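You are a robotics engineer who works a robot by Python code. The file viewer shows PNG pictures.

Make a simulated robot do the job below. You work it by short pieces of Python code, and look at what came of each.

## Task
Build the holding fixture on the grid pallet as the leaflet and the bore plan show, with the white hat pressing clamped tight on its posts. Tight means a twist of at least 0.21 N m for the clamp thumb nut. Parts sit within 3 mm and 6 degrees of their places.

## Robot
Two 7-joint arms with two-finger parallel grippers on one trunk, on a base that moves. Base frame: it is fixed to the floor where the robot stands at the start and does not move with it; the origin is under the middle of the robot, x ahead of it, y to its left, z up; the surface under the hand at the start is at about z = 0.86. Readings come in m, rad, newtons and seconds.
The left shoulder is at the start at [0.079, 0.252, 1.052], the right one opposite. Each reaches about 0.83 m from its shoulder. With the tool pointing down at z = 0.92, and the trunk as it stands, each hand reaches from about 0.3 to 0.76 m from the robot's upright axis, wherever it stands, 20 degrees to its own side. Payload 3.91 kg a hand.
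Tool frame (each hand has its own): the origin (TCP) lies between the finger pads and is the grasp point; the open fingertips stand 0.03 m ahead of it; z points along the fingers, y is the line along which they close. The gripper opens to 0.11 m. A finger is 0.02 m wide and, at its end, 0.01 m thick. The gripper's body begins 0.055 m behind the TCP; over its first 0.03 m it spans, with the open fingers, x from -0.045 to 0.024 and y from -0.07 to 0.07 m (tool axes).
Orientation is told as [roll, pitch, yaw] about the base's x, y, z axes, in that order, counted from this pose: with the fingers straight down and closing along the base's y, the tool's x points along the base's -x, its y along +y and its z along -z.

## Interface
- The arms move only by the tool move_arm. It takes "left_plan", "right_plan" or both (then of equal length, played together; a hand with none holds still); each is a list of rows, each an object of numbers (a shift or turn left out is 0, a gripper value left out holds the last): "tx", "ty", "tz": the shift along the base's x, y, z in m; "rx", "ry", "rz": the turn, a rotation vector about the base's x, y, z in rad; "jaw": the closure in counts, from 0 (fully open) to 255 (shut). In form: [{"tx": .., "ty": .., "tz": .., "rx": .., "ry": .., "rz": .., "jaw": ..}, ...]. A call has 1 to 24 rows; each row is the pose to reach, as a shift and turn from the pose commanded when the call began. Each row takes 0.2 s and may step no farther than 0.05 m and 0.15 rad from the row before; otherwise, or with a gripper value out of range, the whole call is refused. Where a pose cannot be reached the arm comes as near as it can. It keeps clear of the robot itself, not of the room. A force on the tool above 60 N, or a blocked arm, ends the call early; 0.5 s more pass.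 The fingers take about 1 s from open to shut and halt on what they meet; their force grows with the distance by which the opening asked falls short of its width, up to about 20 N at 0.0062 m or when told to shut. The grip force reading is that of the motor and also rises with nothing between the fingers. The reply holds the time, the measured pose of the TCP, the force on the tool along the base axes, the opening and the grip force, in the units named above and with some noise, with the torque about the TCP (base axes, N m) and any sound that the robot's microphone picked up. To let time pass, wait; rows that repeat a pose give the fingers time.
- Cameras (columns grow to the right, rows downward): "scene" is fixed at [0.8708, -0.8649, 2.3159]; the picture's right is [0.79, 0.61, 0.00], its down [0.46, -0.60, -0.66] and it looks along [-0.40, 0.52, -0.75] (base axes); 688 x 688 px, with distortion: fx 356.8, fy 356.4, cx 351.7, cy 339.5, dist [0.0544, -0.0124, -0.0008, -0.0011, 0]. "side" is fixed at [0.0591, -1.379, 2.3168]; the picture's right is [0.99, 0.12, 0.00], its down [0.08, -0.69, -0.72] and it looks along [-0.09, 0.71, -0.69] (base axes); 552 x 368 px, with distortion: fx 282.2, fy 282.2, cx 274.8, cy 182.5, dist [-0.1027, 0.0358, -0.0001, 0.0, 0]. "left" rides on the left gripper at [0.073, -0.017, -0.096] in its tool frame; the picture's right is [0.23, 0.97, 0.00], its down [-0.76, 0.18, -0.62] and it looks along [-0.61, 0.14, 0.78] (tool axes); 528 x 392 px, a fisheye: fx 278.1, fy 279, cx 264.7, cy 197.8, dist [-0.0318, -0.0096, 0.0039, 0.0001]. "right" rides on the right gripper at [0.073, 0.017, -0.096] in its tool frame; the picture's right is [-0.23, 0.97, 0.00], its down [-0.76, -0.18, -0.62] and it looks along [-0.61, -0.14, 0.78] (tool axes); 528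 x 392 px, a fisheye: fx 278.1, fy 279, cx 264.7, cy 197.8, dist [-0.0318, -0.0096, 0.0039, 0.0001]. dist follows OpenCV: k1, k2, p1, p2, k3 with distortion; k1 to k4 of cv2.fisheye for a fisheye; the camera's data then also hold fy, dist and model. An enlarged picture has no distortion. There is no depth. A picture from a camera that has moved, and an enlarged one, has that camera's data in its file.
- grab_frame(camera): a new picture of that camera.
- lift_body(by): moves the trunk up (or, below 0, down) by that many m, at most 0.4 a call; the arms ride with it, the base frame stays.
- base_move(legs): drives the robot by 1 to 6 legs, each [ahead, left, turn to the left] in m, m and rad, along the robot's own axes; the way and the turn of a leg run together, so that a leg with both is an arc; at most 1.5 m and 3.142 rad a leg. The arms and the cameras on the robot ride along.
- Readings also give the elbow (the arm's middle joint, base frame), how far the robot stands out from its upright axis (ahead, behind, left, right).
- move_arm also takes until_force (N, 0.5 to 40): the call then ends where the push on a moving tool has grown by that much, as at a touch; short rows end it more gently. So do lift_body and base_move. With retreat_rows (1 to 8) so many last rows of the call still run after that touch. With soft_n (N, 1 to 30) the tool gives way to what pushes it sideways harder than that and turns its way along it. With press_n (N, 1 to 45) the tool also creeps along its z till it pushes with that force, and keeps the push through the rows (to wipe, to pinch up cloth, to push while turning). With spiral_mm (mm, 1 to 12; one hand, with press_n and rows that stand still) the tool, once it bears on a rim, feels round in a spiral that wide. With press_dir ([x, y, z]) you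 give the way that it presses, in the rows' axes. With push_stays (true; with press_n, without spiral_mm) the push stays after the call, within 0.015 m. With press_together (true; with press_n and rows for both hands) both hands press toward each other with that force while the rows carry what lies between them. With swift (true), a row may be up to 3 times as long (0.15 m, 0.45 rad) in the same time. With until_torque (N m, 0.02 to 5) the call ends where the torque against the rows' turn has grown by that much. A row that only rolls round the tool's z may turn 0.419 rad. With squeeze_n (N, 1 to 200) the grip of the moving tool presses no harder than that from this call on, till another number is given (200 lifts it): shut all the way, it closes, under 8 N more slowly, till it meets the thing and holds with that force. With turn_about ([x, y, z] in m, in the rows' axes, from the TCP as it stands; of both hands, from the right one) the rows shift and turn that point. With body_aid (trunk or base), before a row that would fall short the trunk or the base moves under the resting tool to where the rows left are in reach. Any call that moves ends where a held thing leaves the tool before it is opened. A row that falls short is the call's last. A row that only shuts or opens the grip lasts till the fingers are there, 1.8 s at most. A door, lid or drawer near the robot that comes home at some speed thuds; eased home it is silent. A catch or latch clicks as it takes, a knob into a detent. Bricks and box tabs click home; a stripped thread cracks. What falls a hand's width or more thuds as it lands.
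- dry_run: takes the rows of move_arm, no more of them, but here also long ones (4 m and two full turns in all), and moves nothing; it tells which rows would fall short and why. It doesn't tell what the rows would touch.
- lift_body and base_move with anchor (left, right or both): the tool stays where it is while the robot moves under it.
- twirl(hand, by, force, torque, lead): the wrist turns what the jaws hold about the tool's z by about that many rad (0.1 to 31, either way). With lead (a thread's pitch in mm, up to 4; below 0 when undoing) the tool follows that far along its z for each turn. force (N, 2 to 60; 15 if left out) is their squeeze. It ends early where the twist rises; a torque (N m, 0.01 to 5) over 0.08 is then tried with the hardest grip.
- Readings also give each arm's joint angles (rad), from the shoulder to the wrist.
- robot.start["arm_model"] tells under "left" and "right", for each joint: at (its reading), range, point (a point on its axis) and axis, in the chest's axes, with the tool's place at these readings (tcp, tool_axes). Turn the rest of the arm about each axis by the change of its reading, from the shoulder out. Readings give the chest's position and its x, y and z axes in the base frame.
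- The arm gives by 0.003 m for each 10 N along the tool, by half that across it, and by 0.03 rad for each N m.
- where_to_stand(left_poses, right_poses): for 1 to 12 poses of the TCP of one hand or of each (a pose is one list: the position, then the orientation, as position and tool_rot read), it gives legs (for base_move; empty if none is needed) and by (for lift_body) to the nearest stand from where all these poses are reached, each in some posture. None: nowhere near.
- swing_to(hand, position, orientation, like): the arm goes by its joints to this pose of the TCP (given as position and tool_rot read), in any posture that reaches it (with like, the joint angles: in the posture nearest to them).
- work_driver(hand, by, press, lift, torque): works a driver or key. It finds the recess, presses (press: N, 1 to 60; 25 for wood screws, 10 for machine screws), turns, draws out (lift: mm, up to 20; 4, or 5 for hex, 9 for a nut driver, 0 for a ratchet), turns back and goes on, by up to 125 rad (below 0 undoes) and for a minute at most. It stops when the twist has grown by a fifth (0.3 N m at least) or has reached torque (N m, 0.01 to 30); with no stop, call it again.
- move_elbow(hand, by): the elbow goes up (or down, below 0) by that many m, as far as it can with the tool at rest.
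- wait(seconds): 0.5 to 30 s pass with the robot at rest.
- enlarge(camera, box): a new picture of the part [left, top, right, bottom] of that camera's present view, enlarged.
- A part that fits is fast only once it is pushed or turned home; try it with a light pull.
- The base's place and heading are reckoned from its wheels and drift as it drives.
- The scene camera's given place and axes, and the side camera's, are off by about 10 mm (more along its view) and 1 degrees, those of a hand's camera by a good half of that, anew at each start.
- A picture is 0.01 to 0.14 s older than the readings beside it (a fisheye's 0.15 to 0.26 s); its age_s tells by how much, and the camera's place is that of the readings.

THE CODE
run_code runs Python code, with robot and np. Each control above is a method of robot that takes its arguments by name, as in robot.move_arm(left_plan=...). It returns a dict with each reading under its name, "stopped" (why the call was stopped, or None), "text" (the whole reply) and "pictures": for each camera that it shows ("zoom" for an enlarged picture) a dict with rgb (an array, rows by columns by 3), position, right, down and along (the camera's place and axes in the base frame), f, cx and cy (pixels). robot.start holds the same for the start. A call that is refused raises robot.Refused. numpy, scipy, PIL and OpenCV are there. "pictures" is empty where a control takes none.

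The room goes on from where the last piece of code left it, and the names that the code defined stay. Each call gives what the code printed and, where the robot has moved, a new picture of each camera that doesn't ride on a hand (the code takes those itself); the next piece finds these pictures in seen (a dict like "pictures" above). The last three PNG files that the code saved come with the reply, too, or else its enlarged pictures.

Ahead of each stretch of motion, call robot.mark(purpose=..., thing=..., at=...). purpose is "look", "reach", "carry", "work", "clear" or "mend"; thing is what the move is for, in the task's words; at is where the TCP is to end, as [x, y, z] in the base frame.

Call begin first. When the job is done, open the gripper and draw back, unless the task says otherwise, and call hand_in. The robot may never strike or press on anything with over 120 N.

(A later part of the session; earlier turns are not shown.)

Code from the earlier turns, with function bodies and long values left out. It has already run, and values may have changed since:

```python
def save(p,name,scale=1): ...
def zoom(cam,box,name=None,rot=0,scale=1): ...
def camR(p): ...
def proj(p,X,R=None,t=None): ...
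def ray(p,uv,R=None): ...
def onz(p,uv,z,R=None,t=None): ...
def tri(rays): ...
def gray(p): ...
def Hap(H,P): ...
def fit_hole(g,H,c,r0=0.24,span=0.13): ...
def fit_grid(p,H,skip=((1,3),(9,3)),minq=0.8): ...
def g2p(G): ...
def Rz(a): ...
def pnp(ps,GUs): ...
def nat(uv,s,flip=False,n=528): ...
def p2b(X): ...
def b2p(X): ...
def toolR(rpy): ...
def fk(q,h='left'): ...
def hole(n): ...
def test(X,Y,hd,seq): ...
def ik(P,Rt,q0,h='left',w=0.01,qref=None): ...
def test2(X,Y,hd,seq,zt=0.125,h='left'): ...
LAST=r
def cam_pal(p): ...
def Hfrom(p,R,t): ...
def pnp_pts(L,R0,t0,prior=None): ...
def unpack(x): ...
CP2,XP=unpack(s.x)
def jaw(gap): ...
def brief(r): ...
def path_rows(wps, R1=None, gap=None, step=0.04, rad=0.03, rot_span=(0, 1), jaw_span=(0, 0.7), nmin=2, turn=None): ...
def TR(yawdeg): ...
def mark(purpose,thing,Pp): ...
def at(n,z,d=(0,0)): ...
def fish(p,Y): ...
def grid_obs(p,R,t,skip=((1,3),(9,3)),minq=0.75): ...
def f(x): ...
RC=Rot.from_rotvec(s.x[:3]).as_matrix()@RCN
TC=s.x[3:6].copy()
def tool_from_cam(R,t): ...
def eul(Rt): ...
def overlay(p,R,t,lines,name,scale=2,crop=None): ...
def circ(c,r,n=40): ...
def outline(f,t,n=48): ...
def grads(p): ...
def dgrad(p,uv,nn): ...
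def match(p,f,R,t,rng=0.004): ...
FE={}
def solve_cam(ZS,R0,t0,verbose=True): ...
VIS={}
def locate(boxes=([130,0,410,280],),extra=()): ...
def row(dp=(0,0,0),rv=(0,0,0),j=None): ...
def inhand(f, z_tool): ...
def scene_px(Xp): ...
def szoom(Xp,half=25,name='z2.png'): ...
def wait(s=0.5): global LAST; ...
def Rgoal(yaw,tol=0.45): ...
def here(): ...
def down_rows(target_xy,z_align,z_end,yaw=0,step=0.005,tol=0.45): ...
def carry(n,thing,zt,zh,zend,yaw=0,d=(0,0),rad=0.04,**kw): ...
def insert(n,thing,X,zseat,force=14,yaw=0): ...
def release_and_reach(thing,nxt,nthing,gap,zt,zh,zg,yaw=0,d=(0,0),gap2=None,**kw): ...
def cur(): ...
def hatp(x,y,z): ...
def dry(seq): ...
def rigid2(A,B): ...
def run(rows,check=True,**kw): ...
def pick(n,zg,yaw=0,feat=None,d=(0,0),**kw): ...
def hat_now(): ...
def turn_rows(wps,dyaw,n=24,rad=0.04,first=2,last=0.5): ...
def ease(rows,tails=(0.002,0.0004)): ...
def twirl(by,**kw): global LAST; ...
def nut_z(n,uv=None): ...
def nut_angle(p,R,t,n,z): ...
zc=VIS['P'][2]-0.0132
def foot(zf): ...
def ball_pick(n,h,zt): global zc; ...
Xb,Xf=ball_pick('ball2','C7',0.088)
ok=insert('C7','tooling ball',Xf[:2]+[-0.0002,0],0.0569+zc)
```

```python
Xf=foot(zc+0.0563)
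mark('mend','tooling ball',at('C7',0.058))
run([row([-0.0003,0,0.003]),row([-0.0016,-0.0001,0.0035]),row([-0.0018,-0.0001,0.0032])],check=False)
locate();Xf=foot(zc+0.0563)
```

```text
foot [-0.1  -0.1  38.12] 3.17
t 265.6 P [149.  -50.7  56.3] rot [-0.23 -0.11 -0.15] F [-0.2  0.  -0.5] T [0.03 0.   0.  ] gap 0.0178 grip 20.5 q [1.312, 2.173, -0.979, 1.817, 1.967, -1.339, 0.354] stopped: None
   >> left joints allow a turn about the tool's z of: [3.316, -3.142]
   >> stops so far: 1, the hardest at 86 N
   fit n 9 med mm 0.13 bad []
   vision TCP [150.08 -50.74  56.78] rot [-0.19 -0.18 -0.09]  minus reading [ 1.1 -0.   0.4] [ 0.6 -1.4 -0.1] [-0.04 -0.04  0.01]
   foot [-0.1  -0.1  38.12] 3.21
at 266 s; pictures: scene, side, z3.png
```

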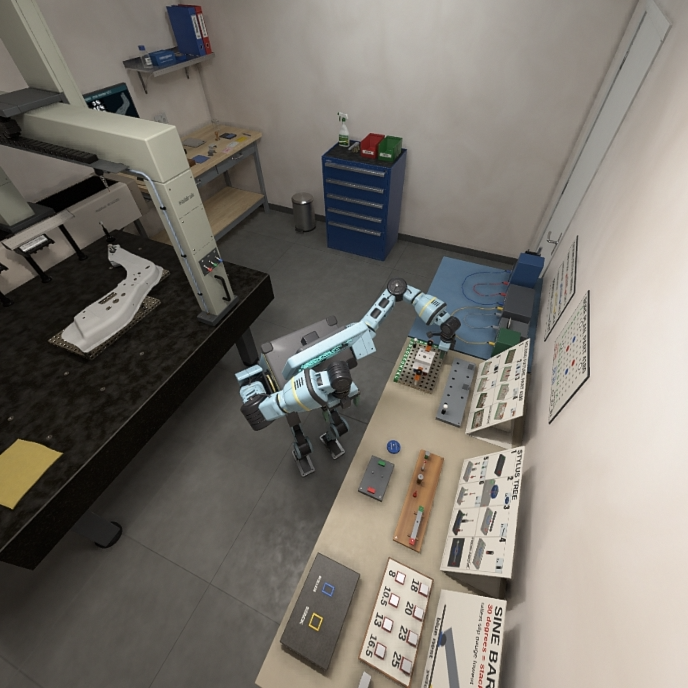

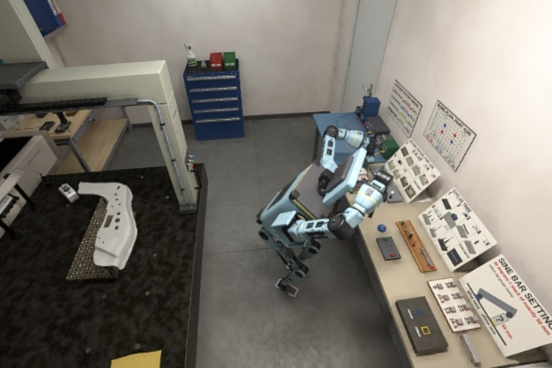

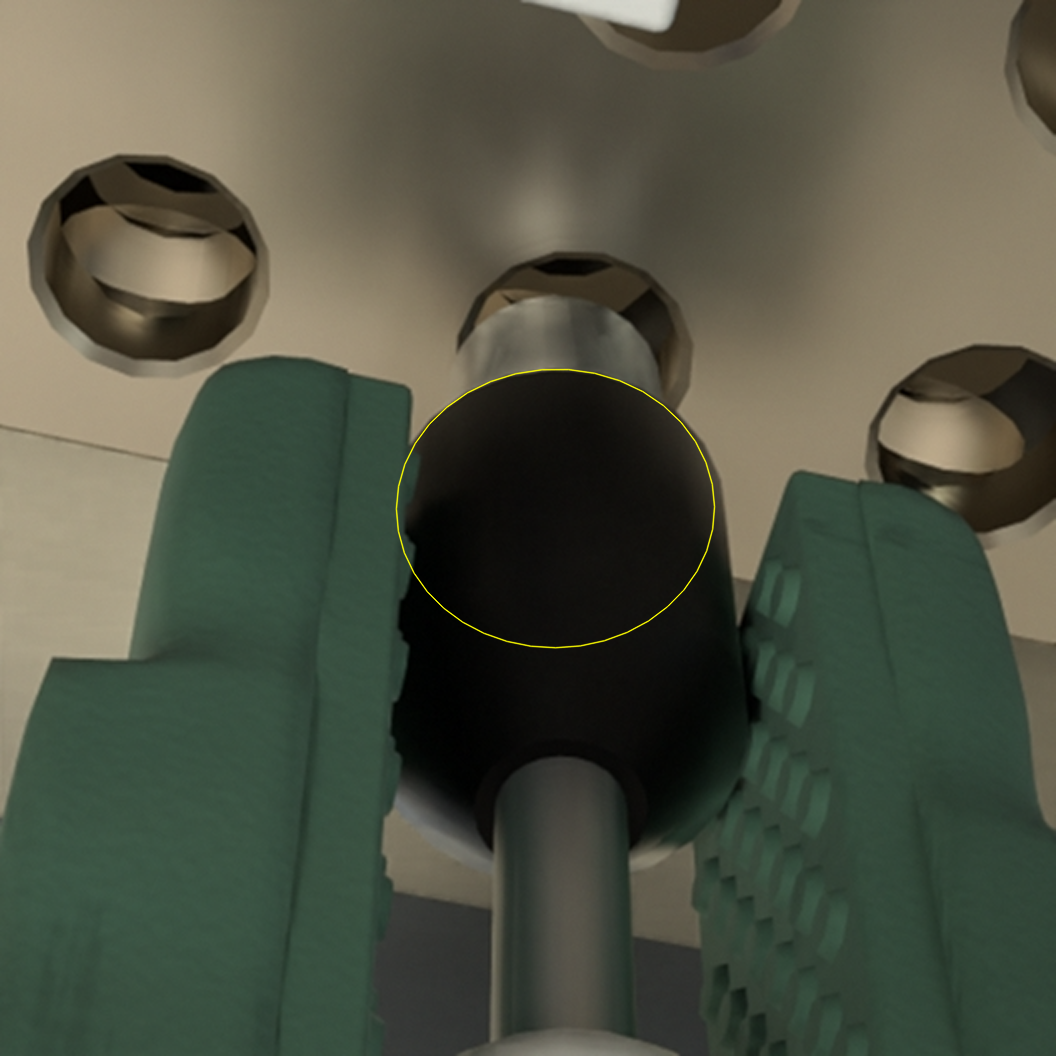

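```python
mark('work','tooling ball',at('C7',0.039))
run([row([0,0.0002,-z]) for z in (0.004,0.009,0.014,0.019,0.024)],until_force=14)
locate();e=VIS['P'][2]-(0.0569+zc);print('depth error',e*1000);save(VIS['Z'][0],'z3.png',1)
if abs(e)<0.0015:
    FE.pop('C7')
    release_and_reach('tooling ball','ball3','tooling ball',0.038,0.125,0.098,0.035)
    SZ=szoom(at('F4',0.03),30)
```

```text
t 266.9 P [149.6 -50.   38.8] rot [ 0.06 -0.4  -0.09] F [ 1.   1.2 11.4] T [-0.    0.07  0.01] gap 0.0178 grip 20.1 q [1.311, 2.157, -1.025, 1.826, 1.944, -1.288, 0.361] stopped: None
   >> left joints allow a turn about the tool's z of: [3.316, -3.142]
   >> stops so far: 1, the hardest at 86 N
   fit n 9 med mm 0.09 bad []
   vision TCP [149.32 -50.03  38.71] rot [-0.02 -0.43 -0.08]  minus reading [-0.3  0.  -0.1] [-0.9 -1.3  0.7] [-0.03 -0.03  0.  ]
depth error -0.01510281518155715
t 268.4 P [150.  -50.   38.8] rot [-0.17 -0.11 -0.09] F [-0.1 -0.3 -0.2] T [0.01 0.01 0.01] gap 0.0376 grip 0.1 q [1.309, 2.157, -1.021, 1.824, 1.948, -1.293, 0.36] stopped: None
   >> left joints allow a turn about the tool's z of: [3.316, -3.142]
   >> stops so far: 1, the hardest at 86 N
t 271.3 P [ 232.9 -352.5   92.5] rot [-0.17 -0.11 -0.09] F [ 0.1 -0.3 -0.1] T [-0.02 -0.01 -0.01] gap 0.0376 grip 0.0 q [0.066, 2.255, 0.335, 1.62, 2.164, -1.304, 0.878] stopped: None
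   >> left joints allow a turn about the tool's z of: [4.014, -2.269]
   >> stops so far: 1, the hardest at 86 N
   fit n 5 med mm 0.03 bad []
   vision TCP [ 234.18 -350.79   93.42] rot [-0.12 -0.13 -0.09]  minus reading [1.3 1.7 0.9] [ 0.4 -0.2  2.1] [-0.01  0.01 -0.  ]
at 271 s; pictures: scene, side, z3.png, z1.png, z2.png
```

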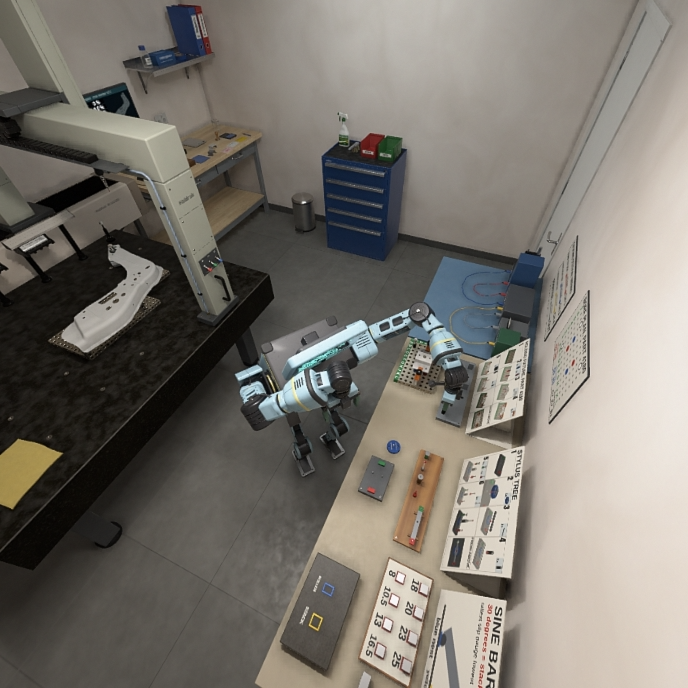

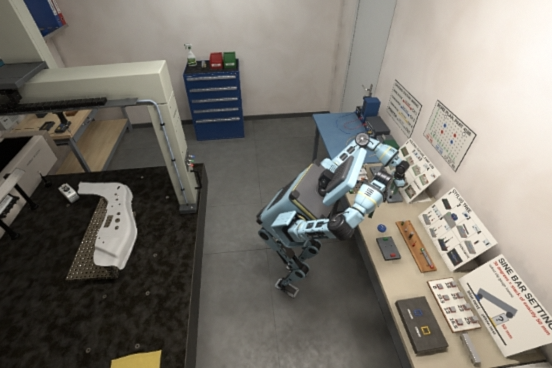

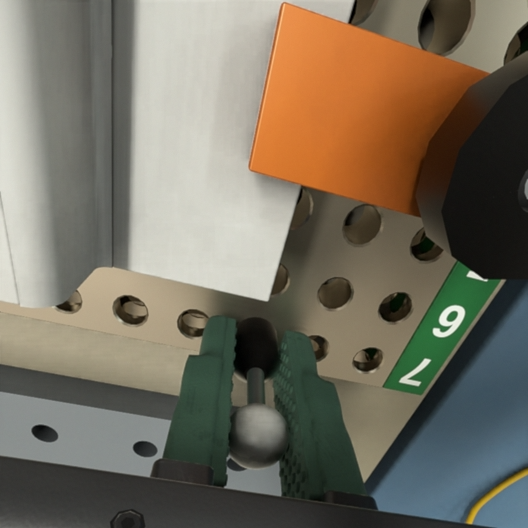

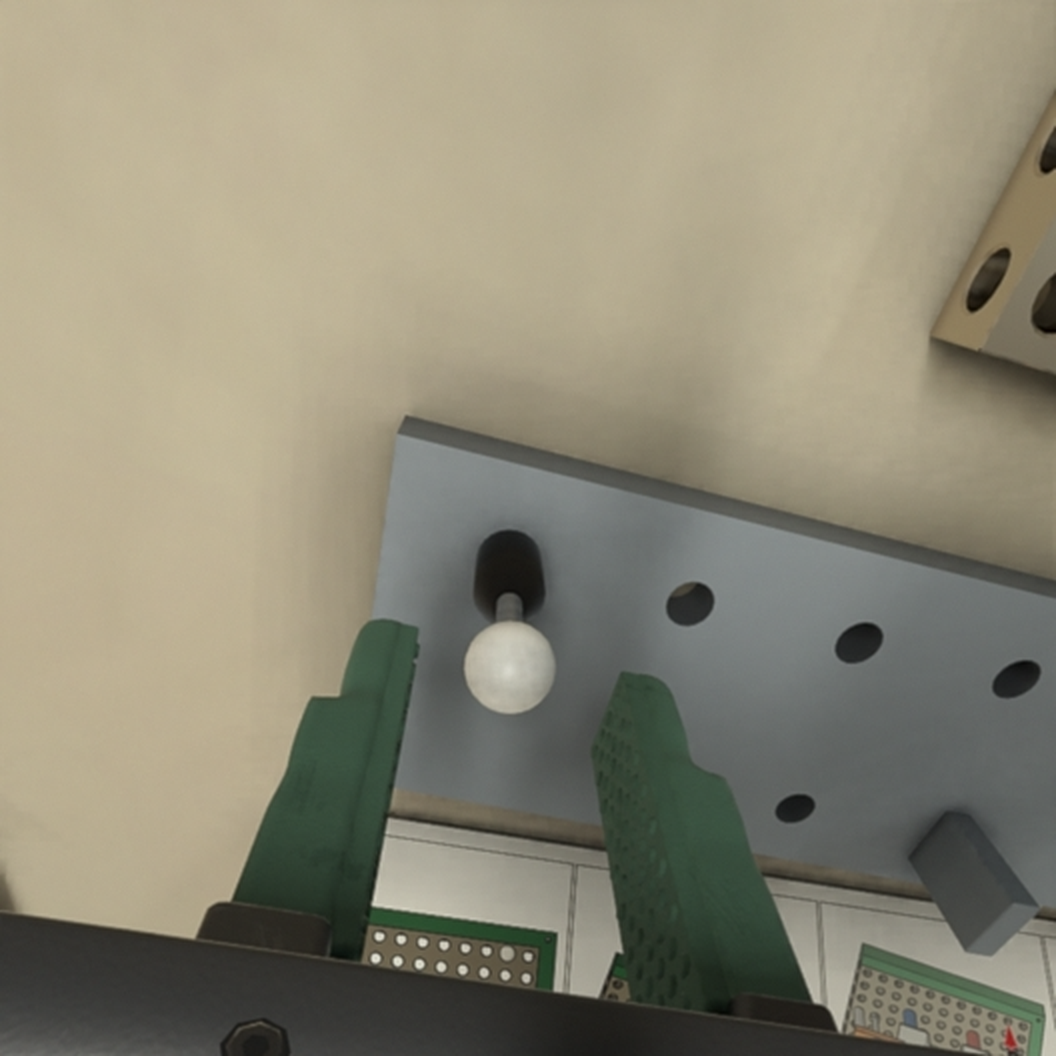

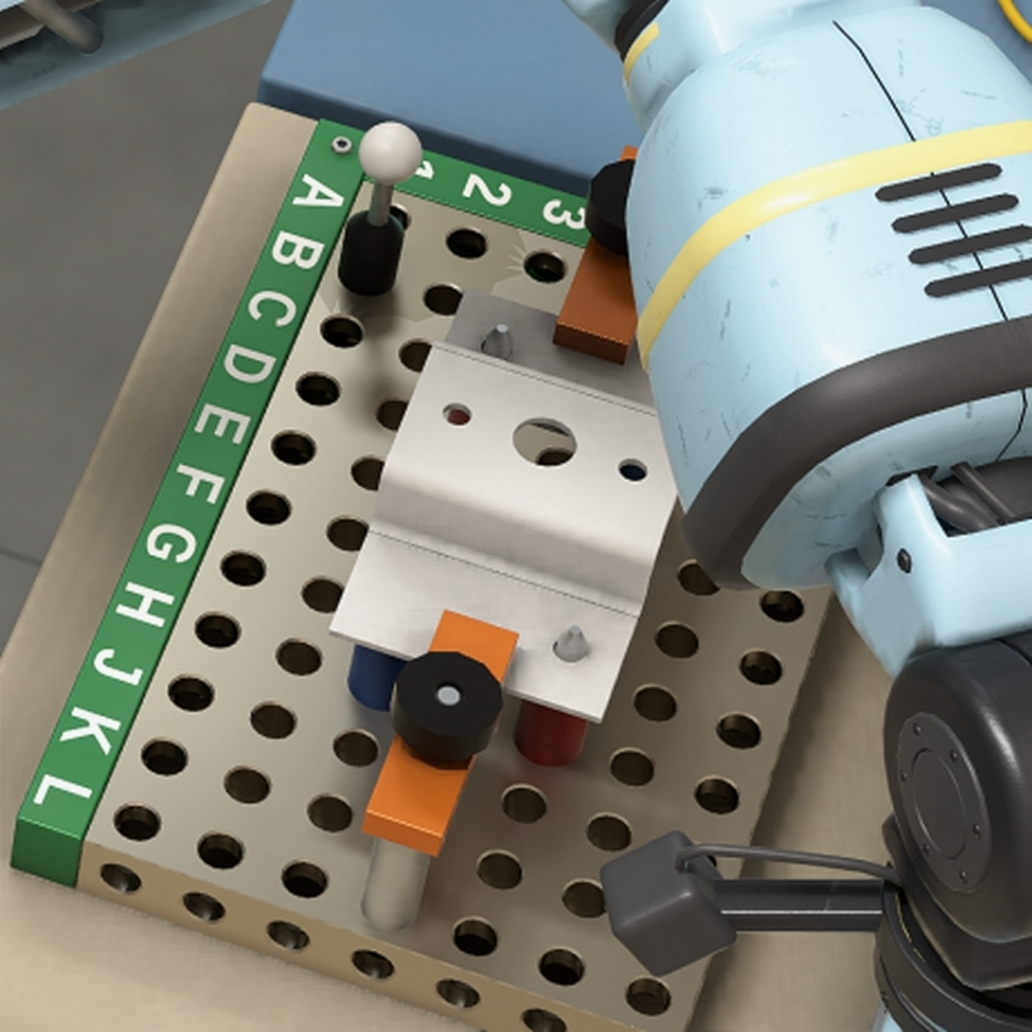

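```python
Xb,Xf=ball_pick('ball3','K7',0.088)
SZ=szoom(at('K7',0.02),15)
```

```text
t 274.2 P [ 235.  -352.4   34.2] rot [-0.17 -0.11 -0.09] F [0.3 0.1 0.6] T [-0.02  0.    0.02] gap 0.0376 grip 0.0 q [-0.033, 2.229, 0.318, 1.66, 2.105, -1.178, 0.906] stopped: None
   >> left joints allow a turn about the tool's z of: [4.014, -2.269]
   >> stops so far: 1, the hardest at 86 N
   fit n 3 med mm 0.05 bad []
   vision TCP [ 235.52 -351.03   35.65] rot [-0.1  -0.16 -0.11]  minus reading [0.5 1.4 1.4] [-0.5 -0.4  0.7] [-0.    0.01 -0.02]
Traceback (most recent call last):
  File "code70", line 2, in <module>
    Xb,Xf=ball_pick('ball3','K7',0.088)
          ~~~~~~~~~^^^^^^^^^^^^^^^^^^^^
  File "code65", line 13, in ball_pick
    pick(n,0.035,yaw=0)
    ~~~~^^^^^^^^^^^^^^^
  File "code43", line 8, in pick
    if o is None or o[1]<0.6: raise RuntimeError('part not seen between the fingers')
                              ^^^^^^^^^^^^^^^^^^^^^^^^^^^^^^^^^^^^^^^^^^^^^^^^^^^^^^^
RuntimeError: part not seen between the fingers
at 274 s; pictures: scene, side, z1.png
```

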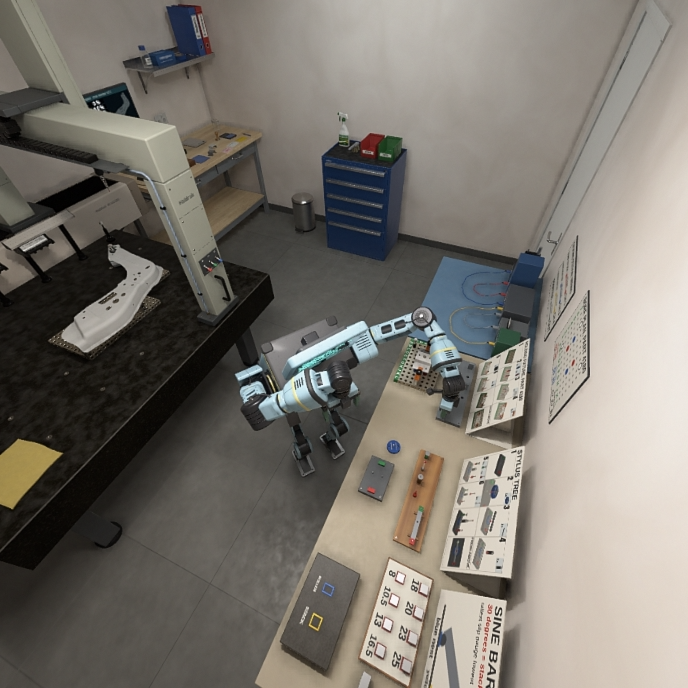

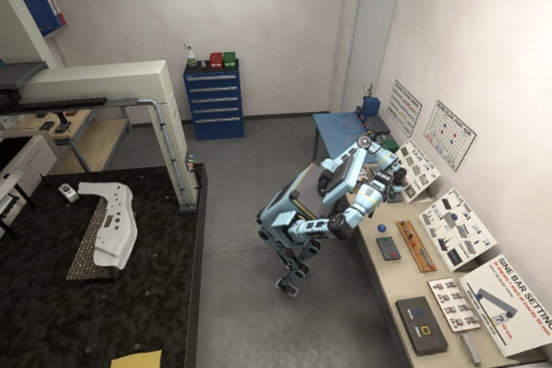

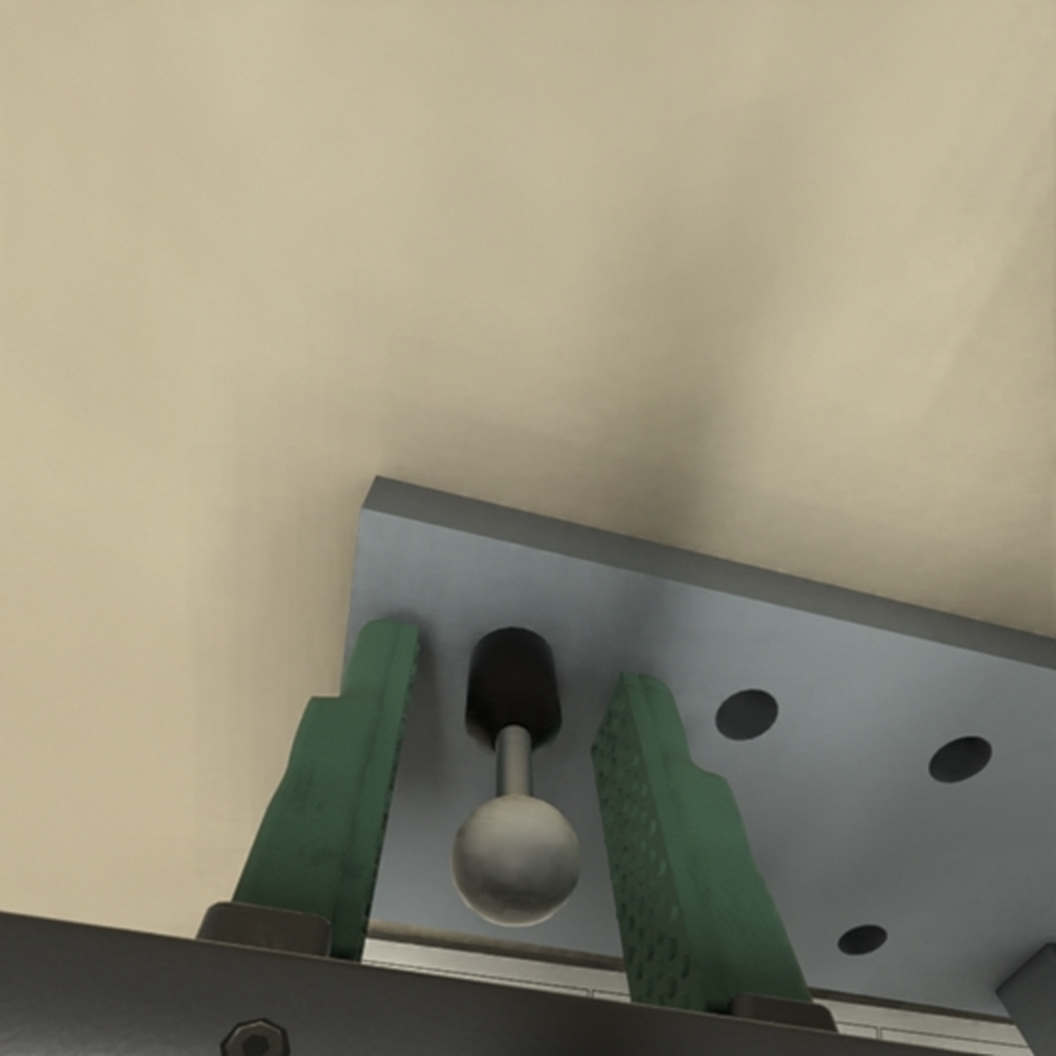

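```python
run([row(j=255)],check=False)
FE.pop('ball3');locate();zc=here()[2]-0.0525;Xf=foot(zc+0.0563)
assert 0.015<LAST['left_finger_gap']<0.021
carry('K7','tooling ball',0.088,0.064,0.039,rad=0.02,d=(Xf[0]+0.0003,0))
Xf=foot(zc+0.0563)
SZ=szoom(at('K7',0.02),15)
print('spigot off by',(VIS['P']+VIS['Rt']@(Xf+[0,0,0.016])-hole('K7'))*1000)
```

```text
t 275.0 P [ 235.  -352.4   34.1] rot [-0.17 -0.11 -0.09] F [0.3 0.2 0.7] T [-0.01  0.   -0.01] gap 0.0177 grip 19.9 q [-0.033, 2.229, 0.318, 1.66, 2.105, -1.178, 0.906] stopped: None
   >> left joints allow a turn about the tool's z of: [4.014, -2.269]
   >> stops so far: 1, the hardest at 86 N
   fit n 3 med mm 0.03 bad []
   vision TCP [ 235.44 -351.     34.59] rot [-0.1  -0.16 -0.11]  minus reading [0.5 1.4 0.5] [-0.5 -0.5 -0.3] [-0.    0.   -0.01]
   foot [ 0.9   0.   38.34] 2.92
t 277.2 P [ 151.3 -226.2   64.5] rot [-0.17 -0.11 -0.09] F [-0.3  0.2 -0.8] T [ 0.01 -0.03  0.02] gap 0.0177 grip 19.9 q [0.899, 1.99, -0.363, 2.018, 1.927, -1.393, 0.892] stopped: None
   >> left joints allow a turn about the tool's z of: [3.84, -2.443]
   >> stops so far: 1, the hardest at 86 N
   fit n 15 med mm 0.23 bad []
   vision TCP [ 151.34 -225.1    64.47] rot [-0.05 -0.17 -0.15]  minus reading [ 0.   1.1 -0.1] [ 0.4 -0.7  0.5] [ 0.01 -0.05 -0.06]
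   foot [ 0.9  -0.1  38.34] 3.34
spigot off by [ 0.5994 -0.2479 10.1262]
at 277 s; pictures: scene, side, z1.png, z3.png, z2.png
```

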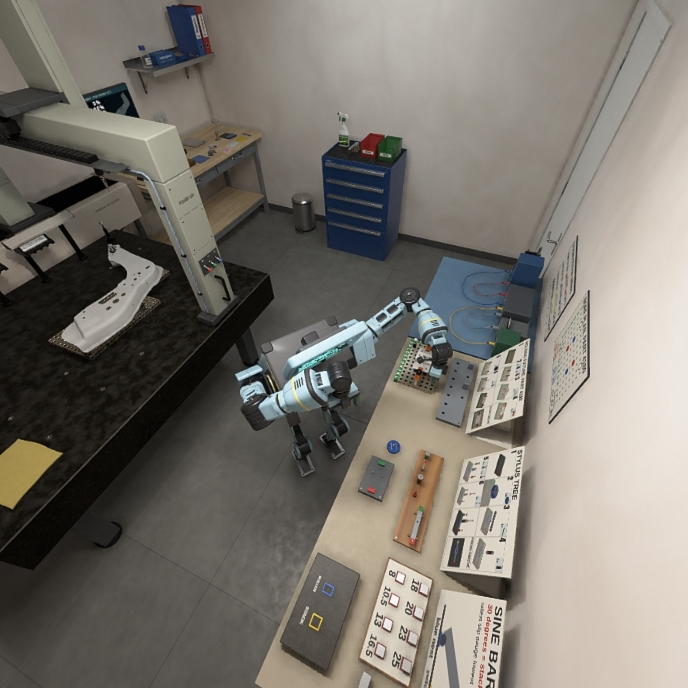

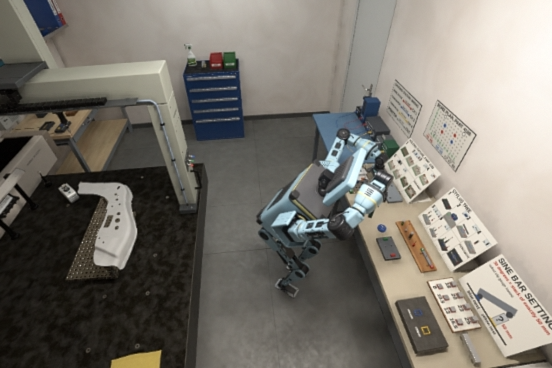

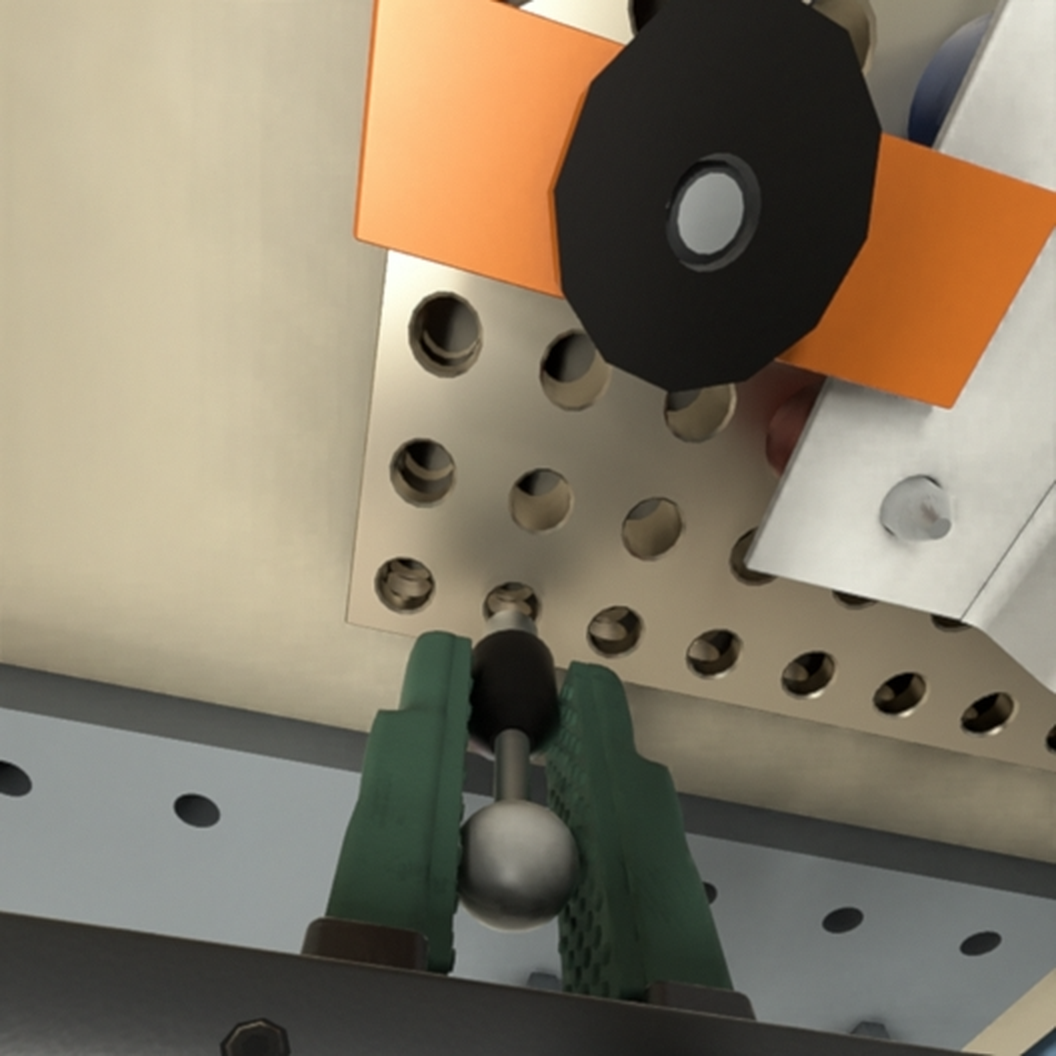

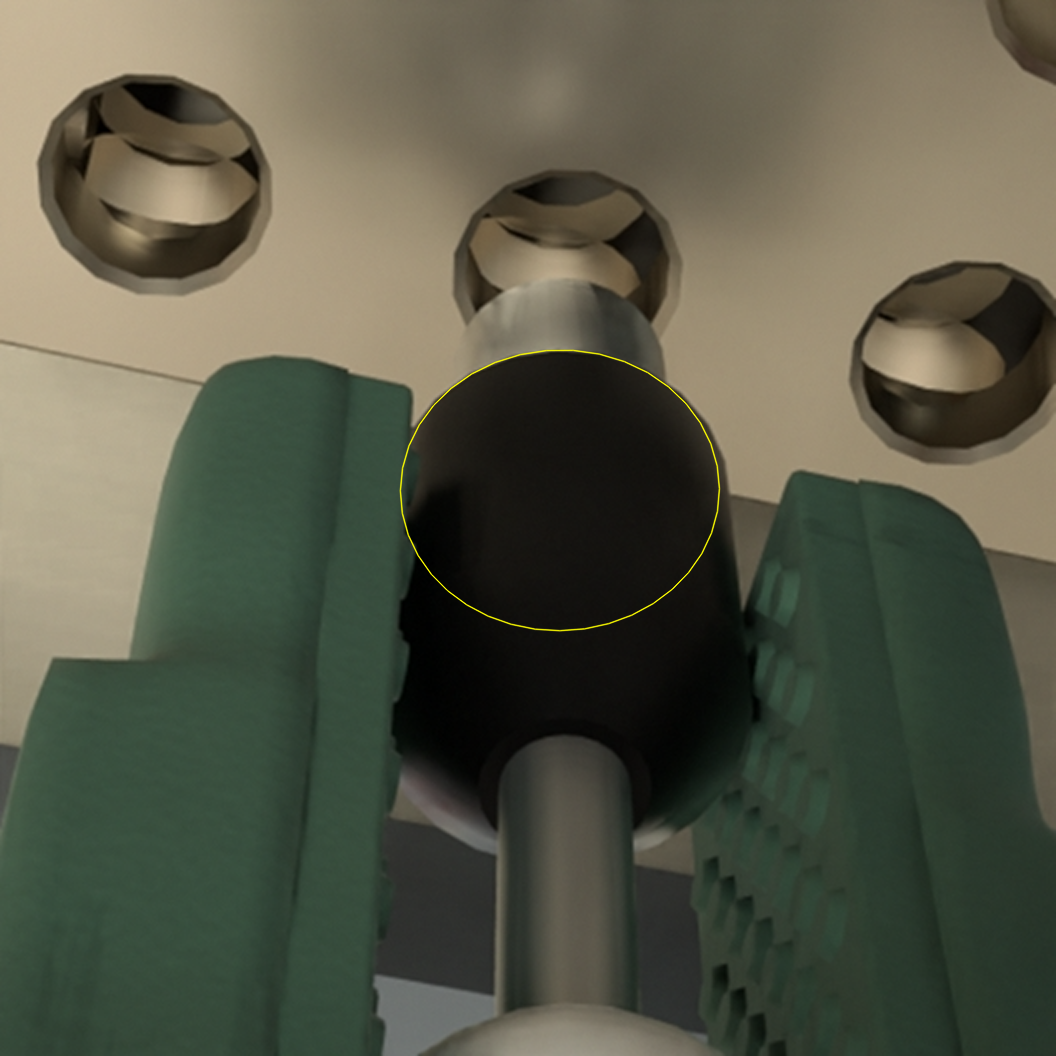

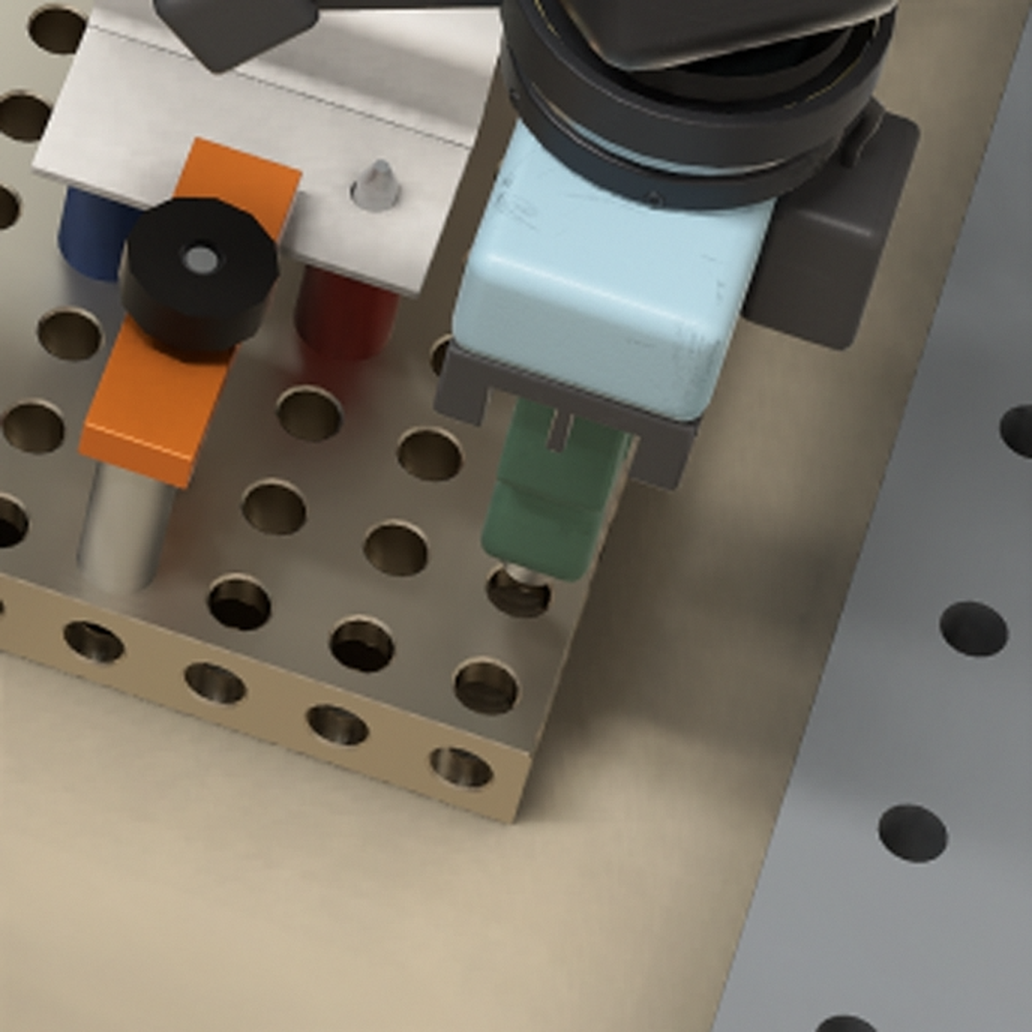

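```python
ok=insert('K7','tooling ball',Xf[:2],0.0569+zc)
assert ok
P=here();END=np.array([0.06,-0.09,0.23])
mark('clear','tooling ball',END)
run([row(j=jaw(0.040))],check=False)
run(ease(path_rows([p2b([P[0],P[1],0.16]),p2b(END)],None,gap=0.11,jaw_span=(0.3,0.9),rad=0.04)))
locate();save(VIS['Z'][0],'z1.png',2)
SZ=szoom(at('F4',0.03),32)
```

```text
t 279.4 P [ 151.2 -226.    38.2] rot [-0.17 -0.06 -0.09] F [-0.8 -0.   0. ] T [-0.    0.08  0.03] gap 0.0177 grip 20.3 q [0.887, 1.967, -0.412, 2.035, 1.883, -1.342, 0.906] stopped: stopped in row 7 (left hand): the force on the tool changed by as much as was asked; the commanded pose now lies on the row's line, as far along as the tool got
   >> left joints allow a turn about the tool's z of: [3.84, -2.443]
   >> stops so far: 1, the hardest at 86 N
   >> stopped in row 7 (left hand): the force on the tool changed by as much as was asked; the commanded pose now lies on the row's line, as far along as the tool got
   fit n 9 med mm 0.10 bad []
   vision TCP [ 150.96 -224.83   39.34] rot [-0.09 -0.11 -0.14]  minus reading [-0.2  1.1  1.1] [-0.2  0.3  0.1] [-0.   -0.04 -0.04]
   depth error mm 0.4
t 279.9 P [ 151.  -226.    37.3] rot [-0.17 -0.06 -0.09] F [ 0.5 -0.6  0.1] T [-0.01 -0.01 -0.05] gap 0.0398 grip 0.0 q [0.888, 1.967, -0.415, 2.037, 1.881, -1.339, 0.906] stopped: None
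   >> left joints allow a turn about the tool's z of: [3.84, -2.443]
   >> stops so far: 1, the hardest at 86 N
t 282.7 P [ 59.8 -88.6 232.9] rot [-0.11  0.23 -0.21] F [-0.5 -0.7  0.3] T [ 0.    0.   -0.01] gap 0.1097 grip 0.0 q [1.471, 2.325, -0.559, 1.897, 2.168, -1.84, 0.504] stopped: None
   >> left joints allow a turn about the tool's z of: [3.491, -2.618]
   >> stops so far: 1, the hardest at 86 N
   fit n 40 med mm 0.16 bad []
   vision TCP [ 58.58 -89.01 231.87] rot [ 0.04 -0.06 -0.19]  minus reading [-1.2 -0.4 -1.1] [ 0.1 -0.8  2.7] [ 0.06 -0.26  0.01]
at 283 s; pictures: scene, side, z1.png, z2.png
```

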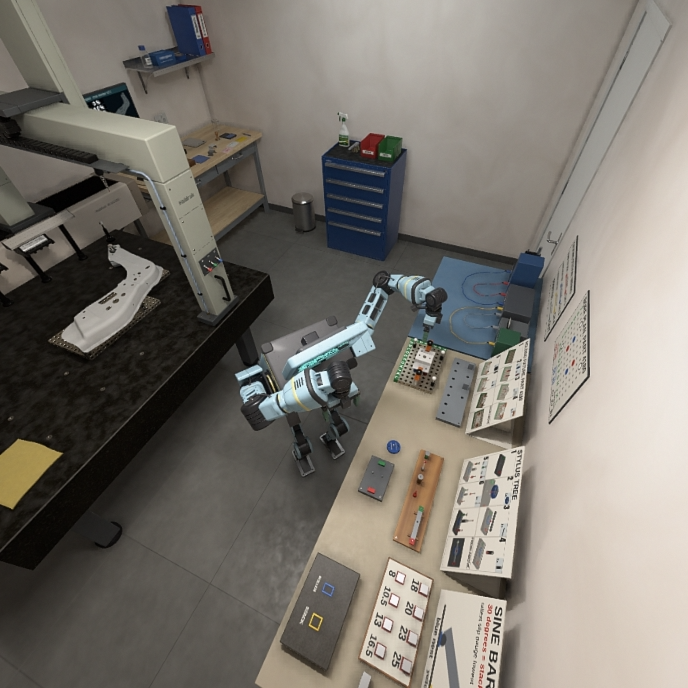

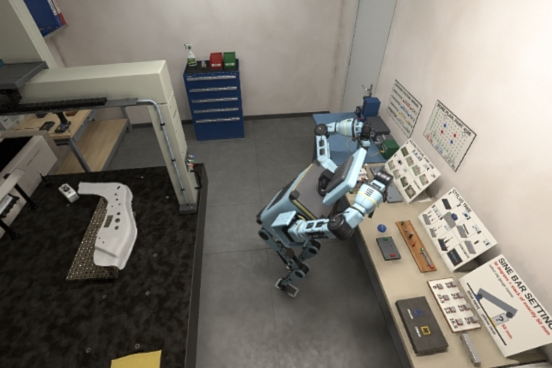

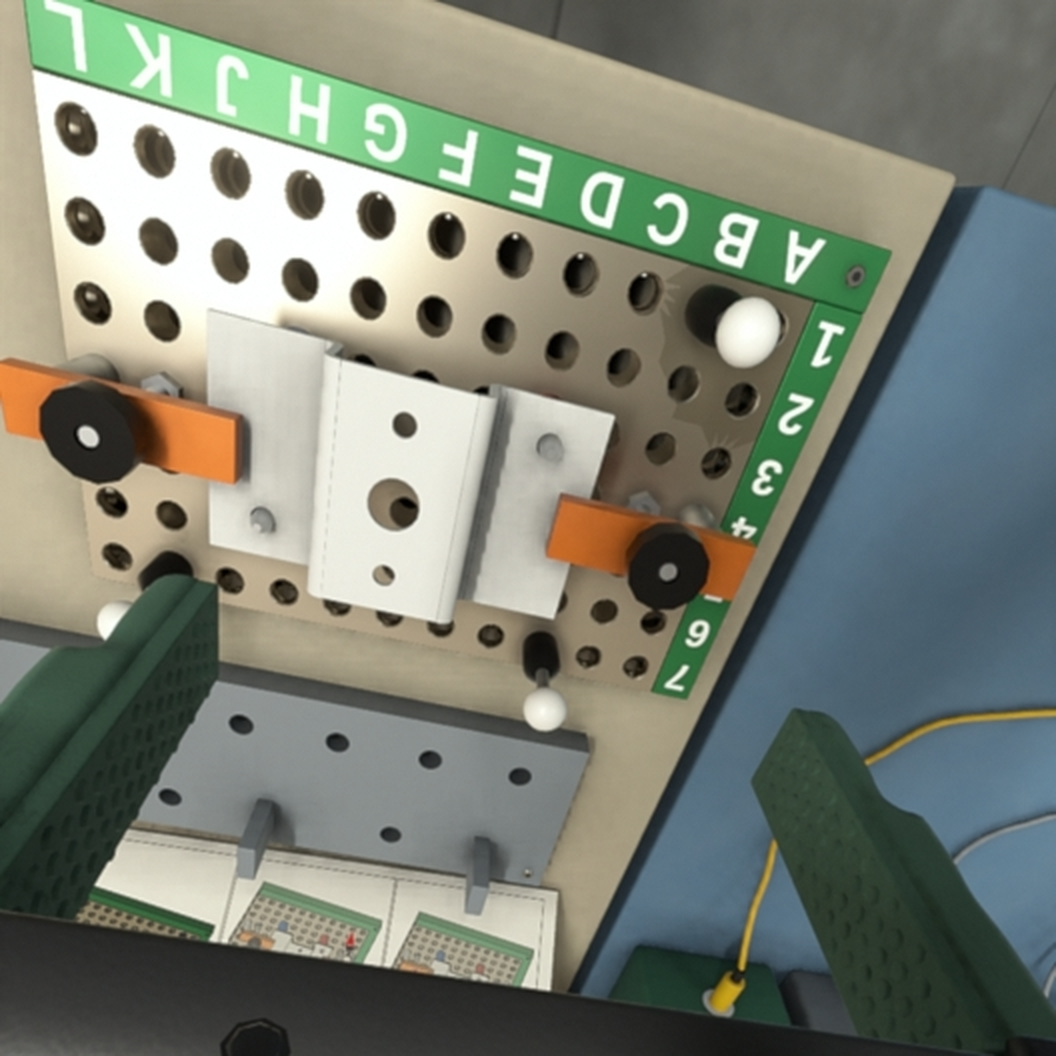

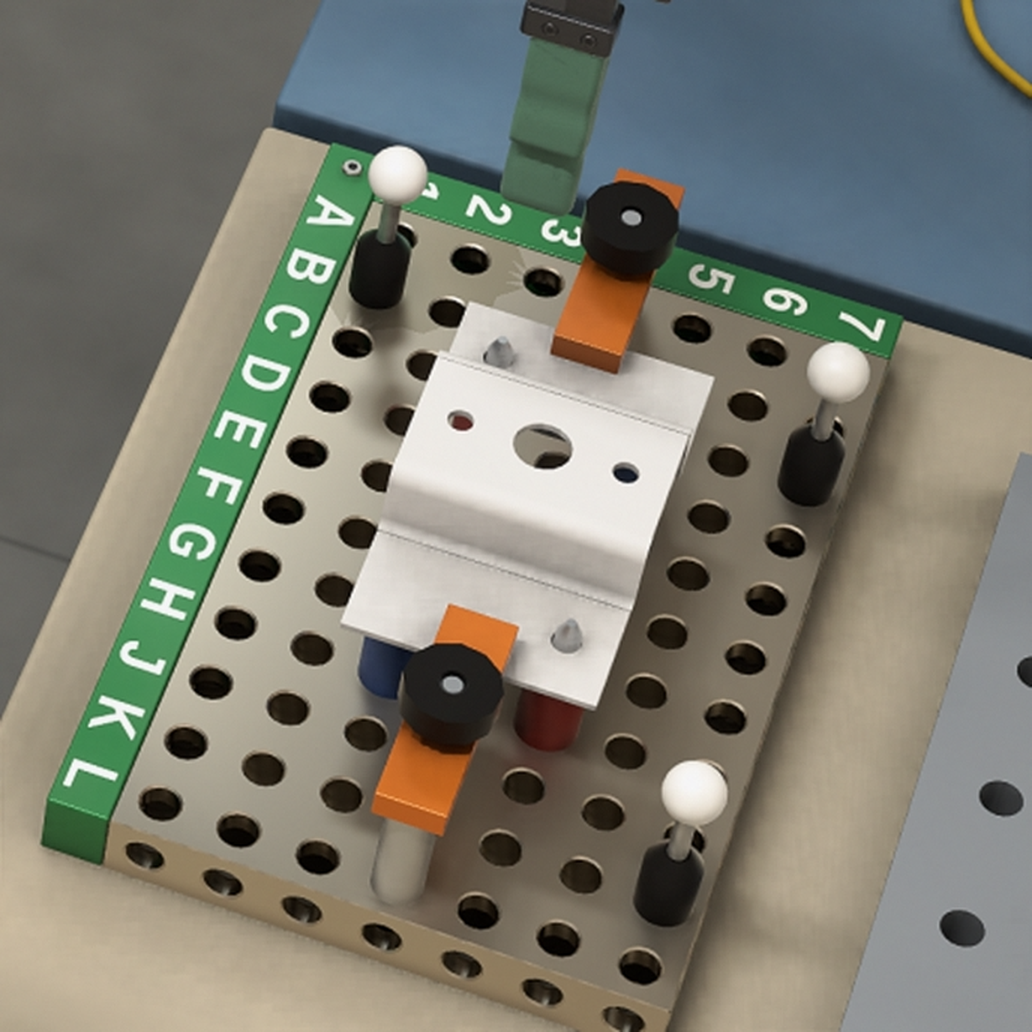

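```python
Zh=VIS['Z'][0]
for nm,f_ in [('B1',('s',at('B1',0.057),0.0095)),('C7',('s',at('C7',0.057),0.0095)),('K7',('s',at('K7',0.057),0.0095)),('hat centre',('c',at('F4',0.0685),0.009)),('hat s1',('c',at('F4',0.0685,(-0.026,0)),0.004)),('hat s2',('c',at('F4',0.0685,(0.026,0)),0.004))]:
    a=match(SZ,f_,*CP2['S']);b=match(Zh,f_,VIS['R'],VIS['t'])
    if b is not None and b[1]>0.65: X=tri([(CP2['S'][1],ray(SZ,a[0],CP2['S'][0])),(VIS['t'],ray(Zh,b[0],VIS['R']))])[0]
    else: X=onz(SZ,a[0],f_[1][2],*CP2['S'])
    print(nm,((X-f_[1])*1000).round(1),round(a[1],2),b and round(b[1],2))
def rect(x0,x1,y0,y1,z): return np.array([(x0,y0,z),(x1,y0,z),(x1,y1,z),(x0,y1,z),(x0,y0,z)])/1000
overlay(SZ,*CP2['S'],[rect(64,86,-67,10,53.4),rect(64,86,-183,-260,53.4),rect(35,115,-55,-195,43.4)]+[circ(at(n,0.0704),0.015) for n in ['B4','K4']],'z2.png',1.5)
a=zoom('scene',[380,320,540,480],'z1.png')
```

```text
B1 [ 0.  -0.2 -0. ] 0.88 1.0
C7 [ 0.2 -0.6  0.7] 0.96 1.0
K7 [ 0.1 -0.  -0. ] 0.98 0.46
hat centre [-0.7 -0.6  0.3] 0.96 0.96
hat s1 [-0.7 -0.5  0.2] 0.96 1.0
hat s2 [-0.5 -0.6  0.3] 0.94 1.0
at 283 s; pictures: z2.png, z1.png
```

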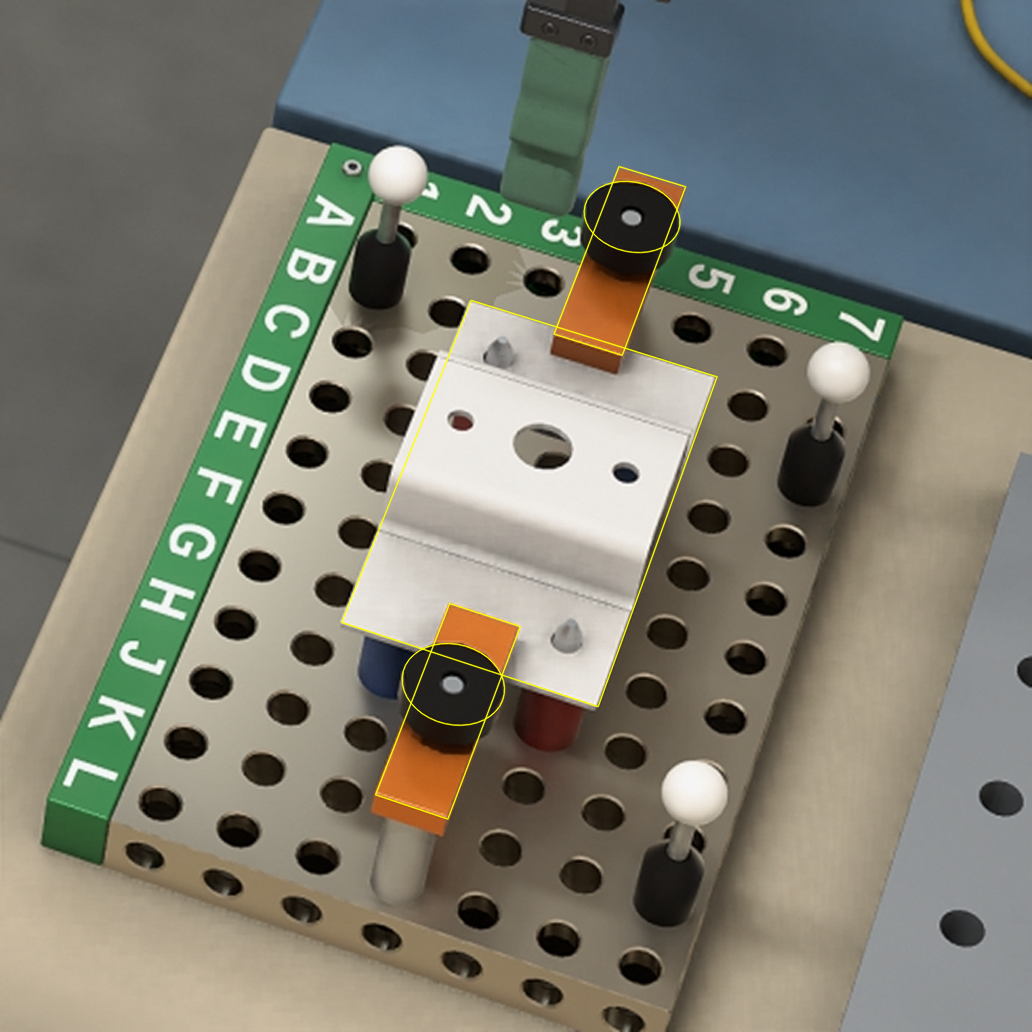

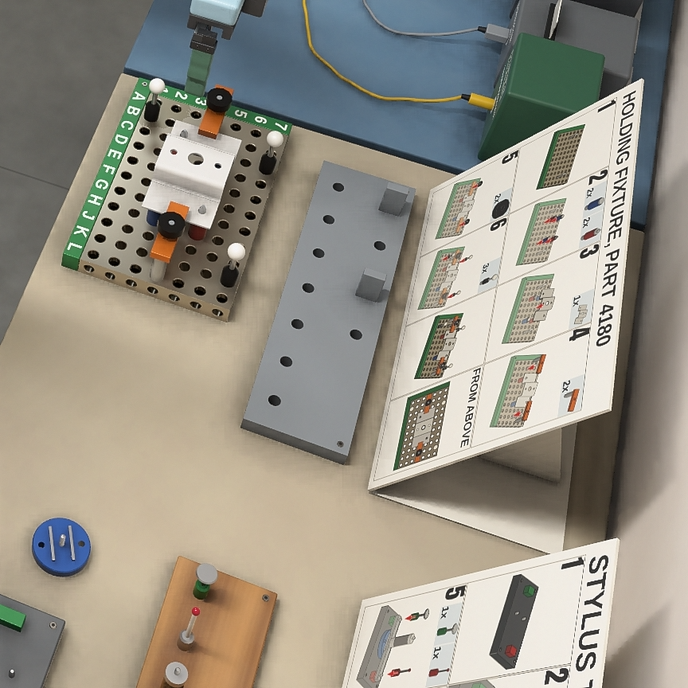

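Request:
hand_in()

```text
Handed in.
```

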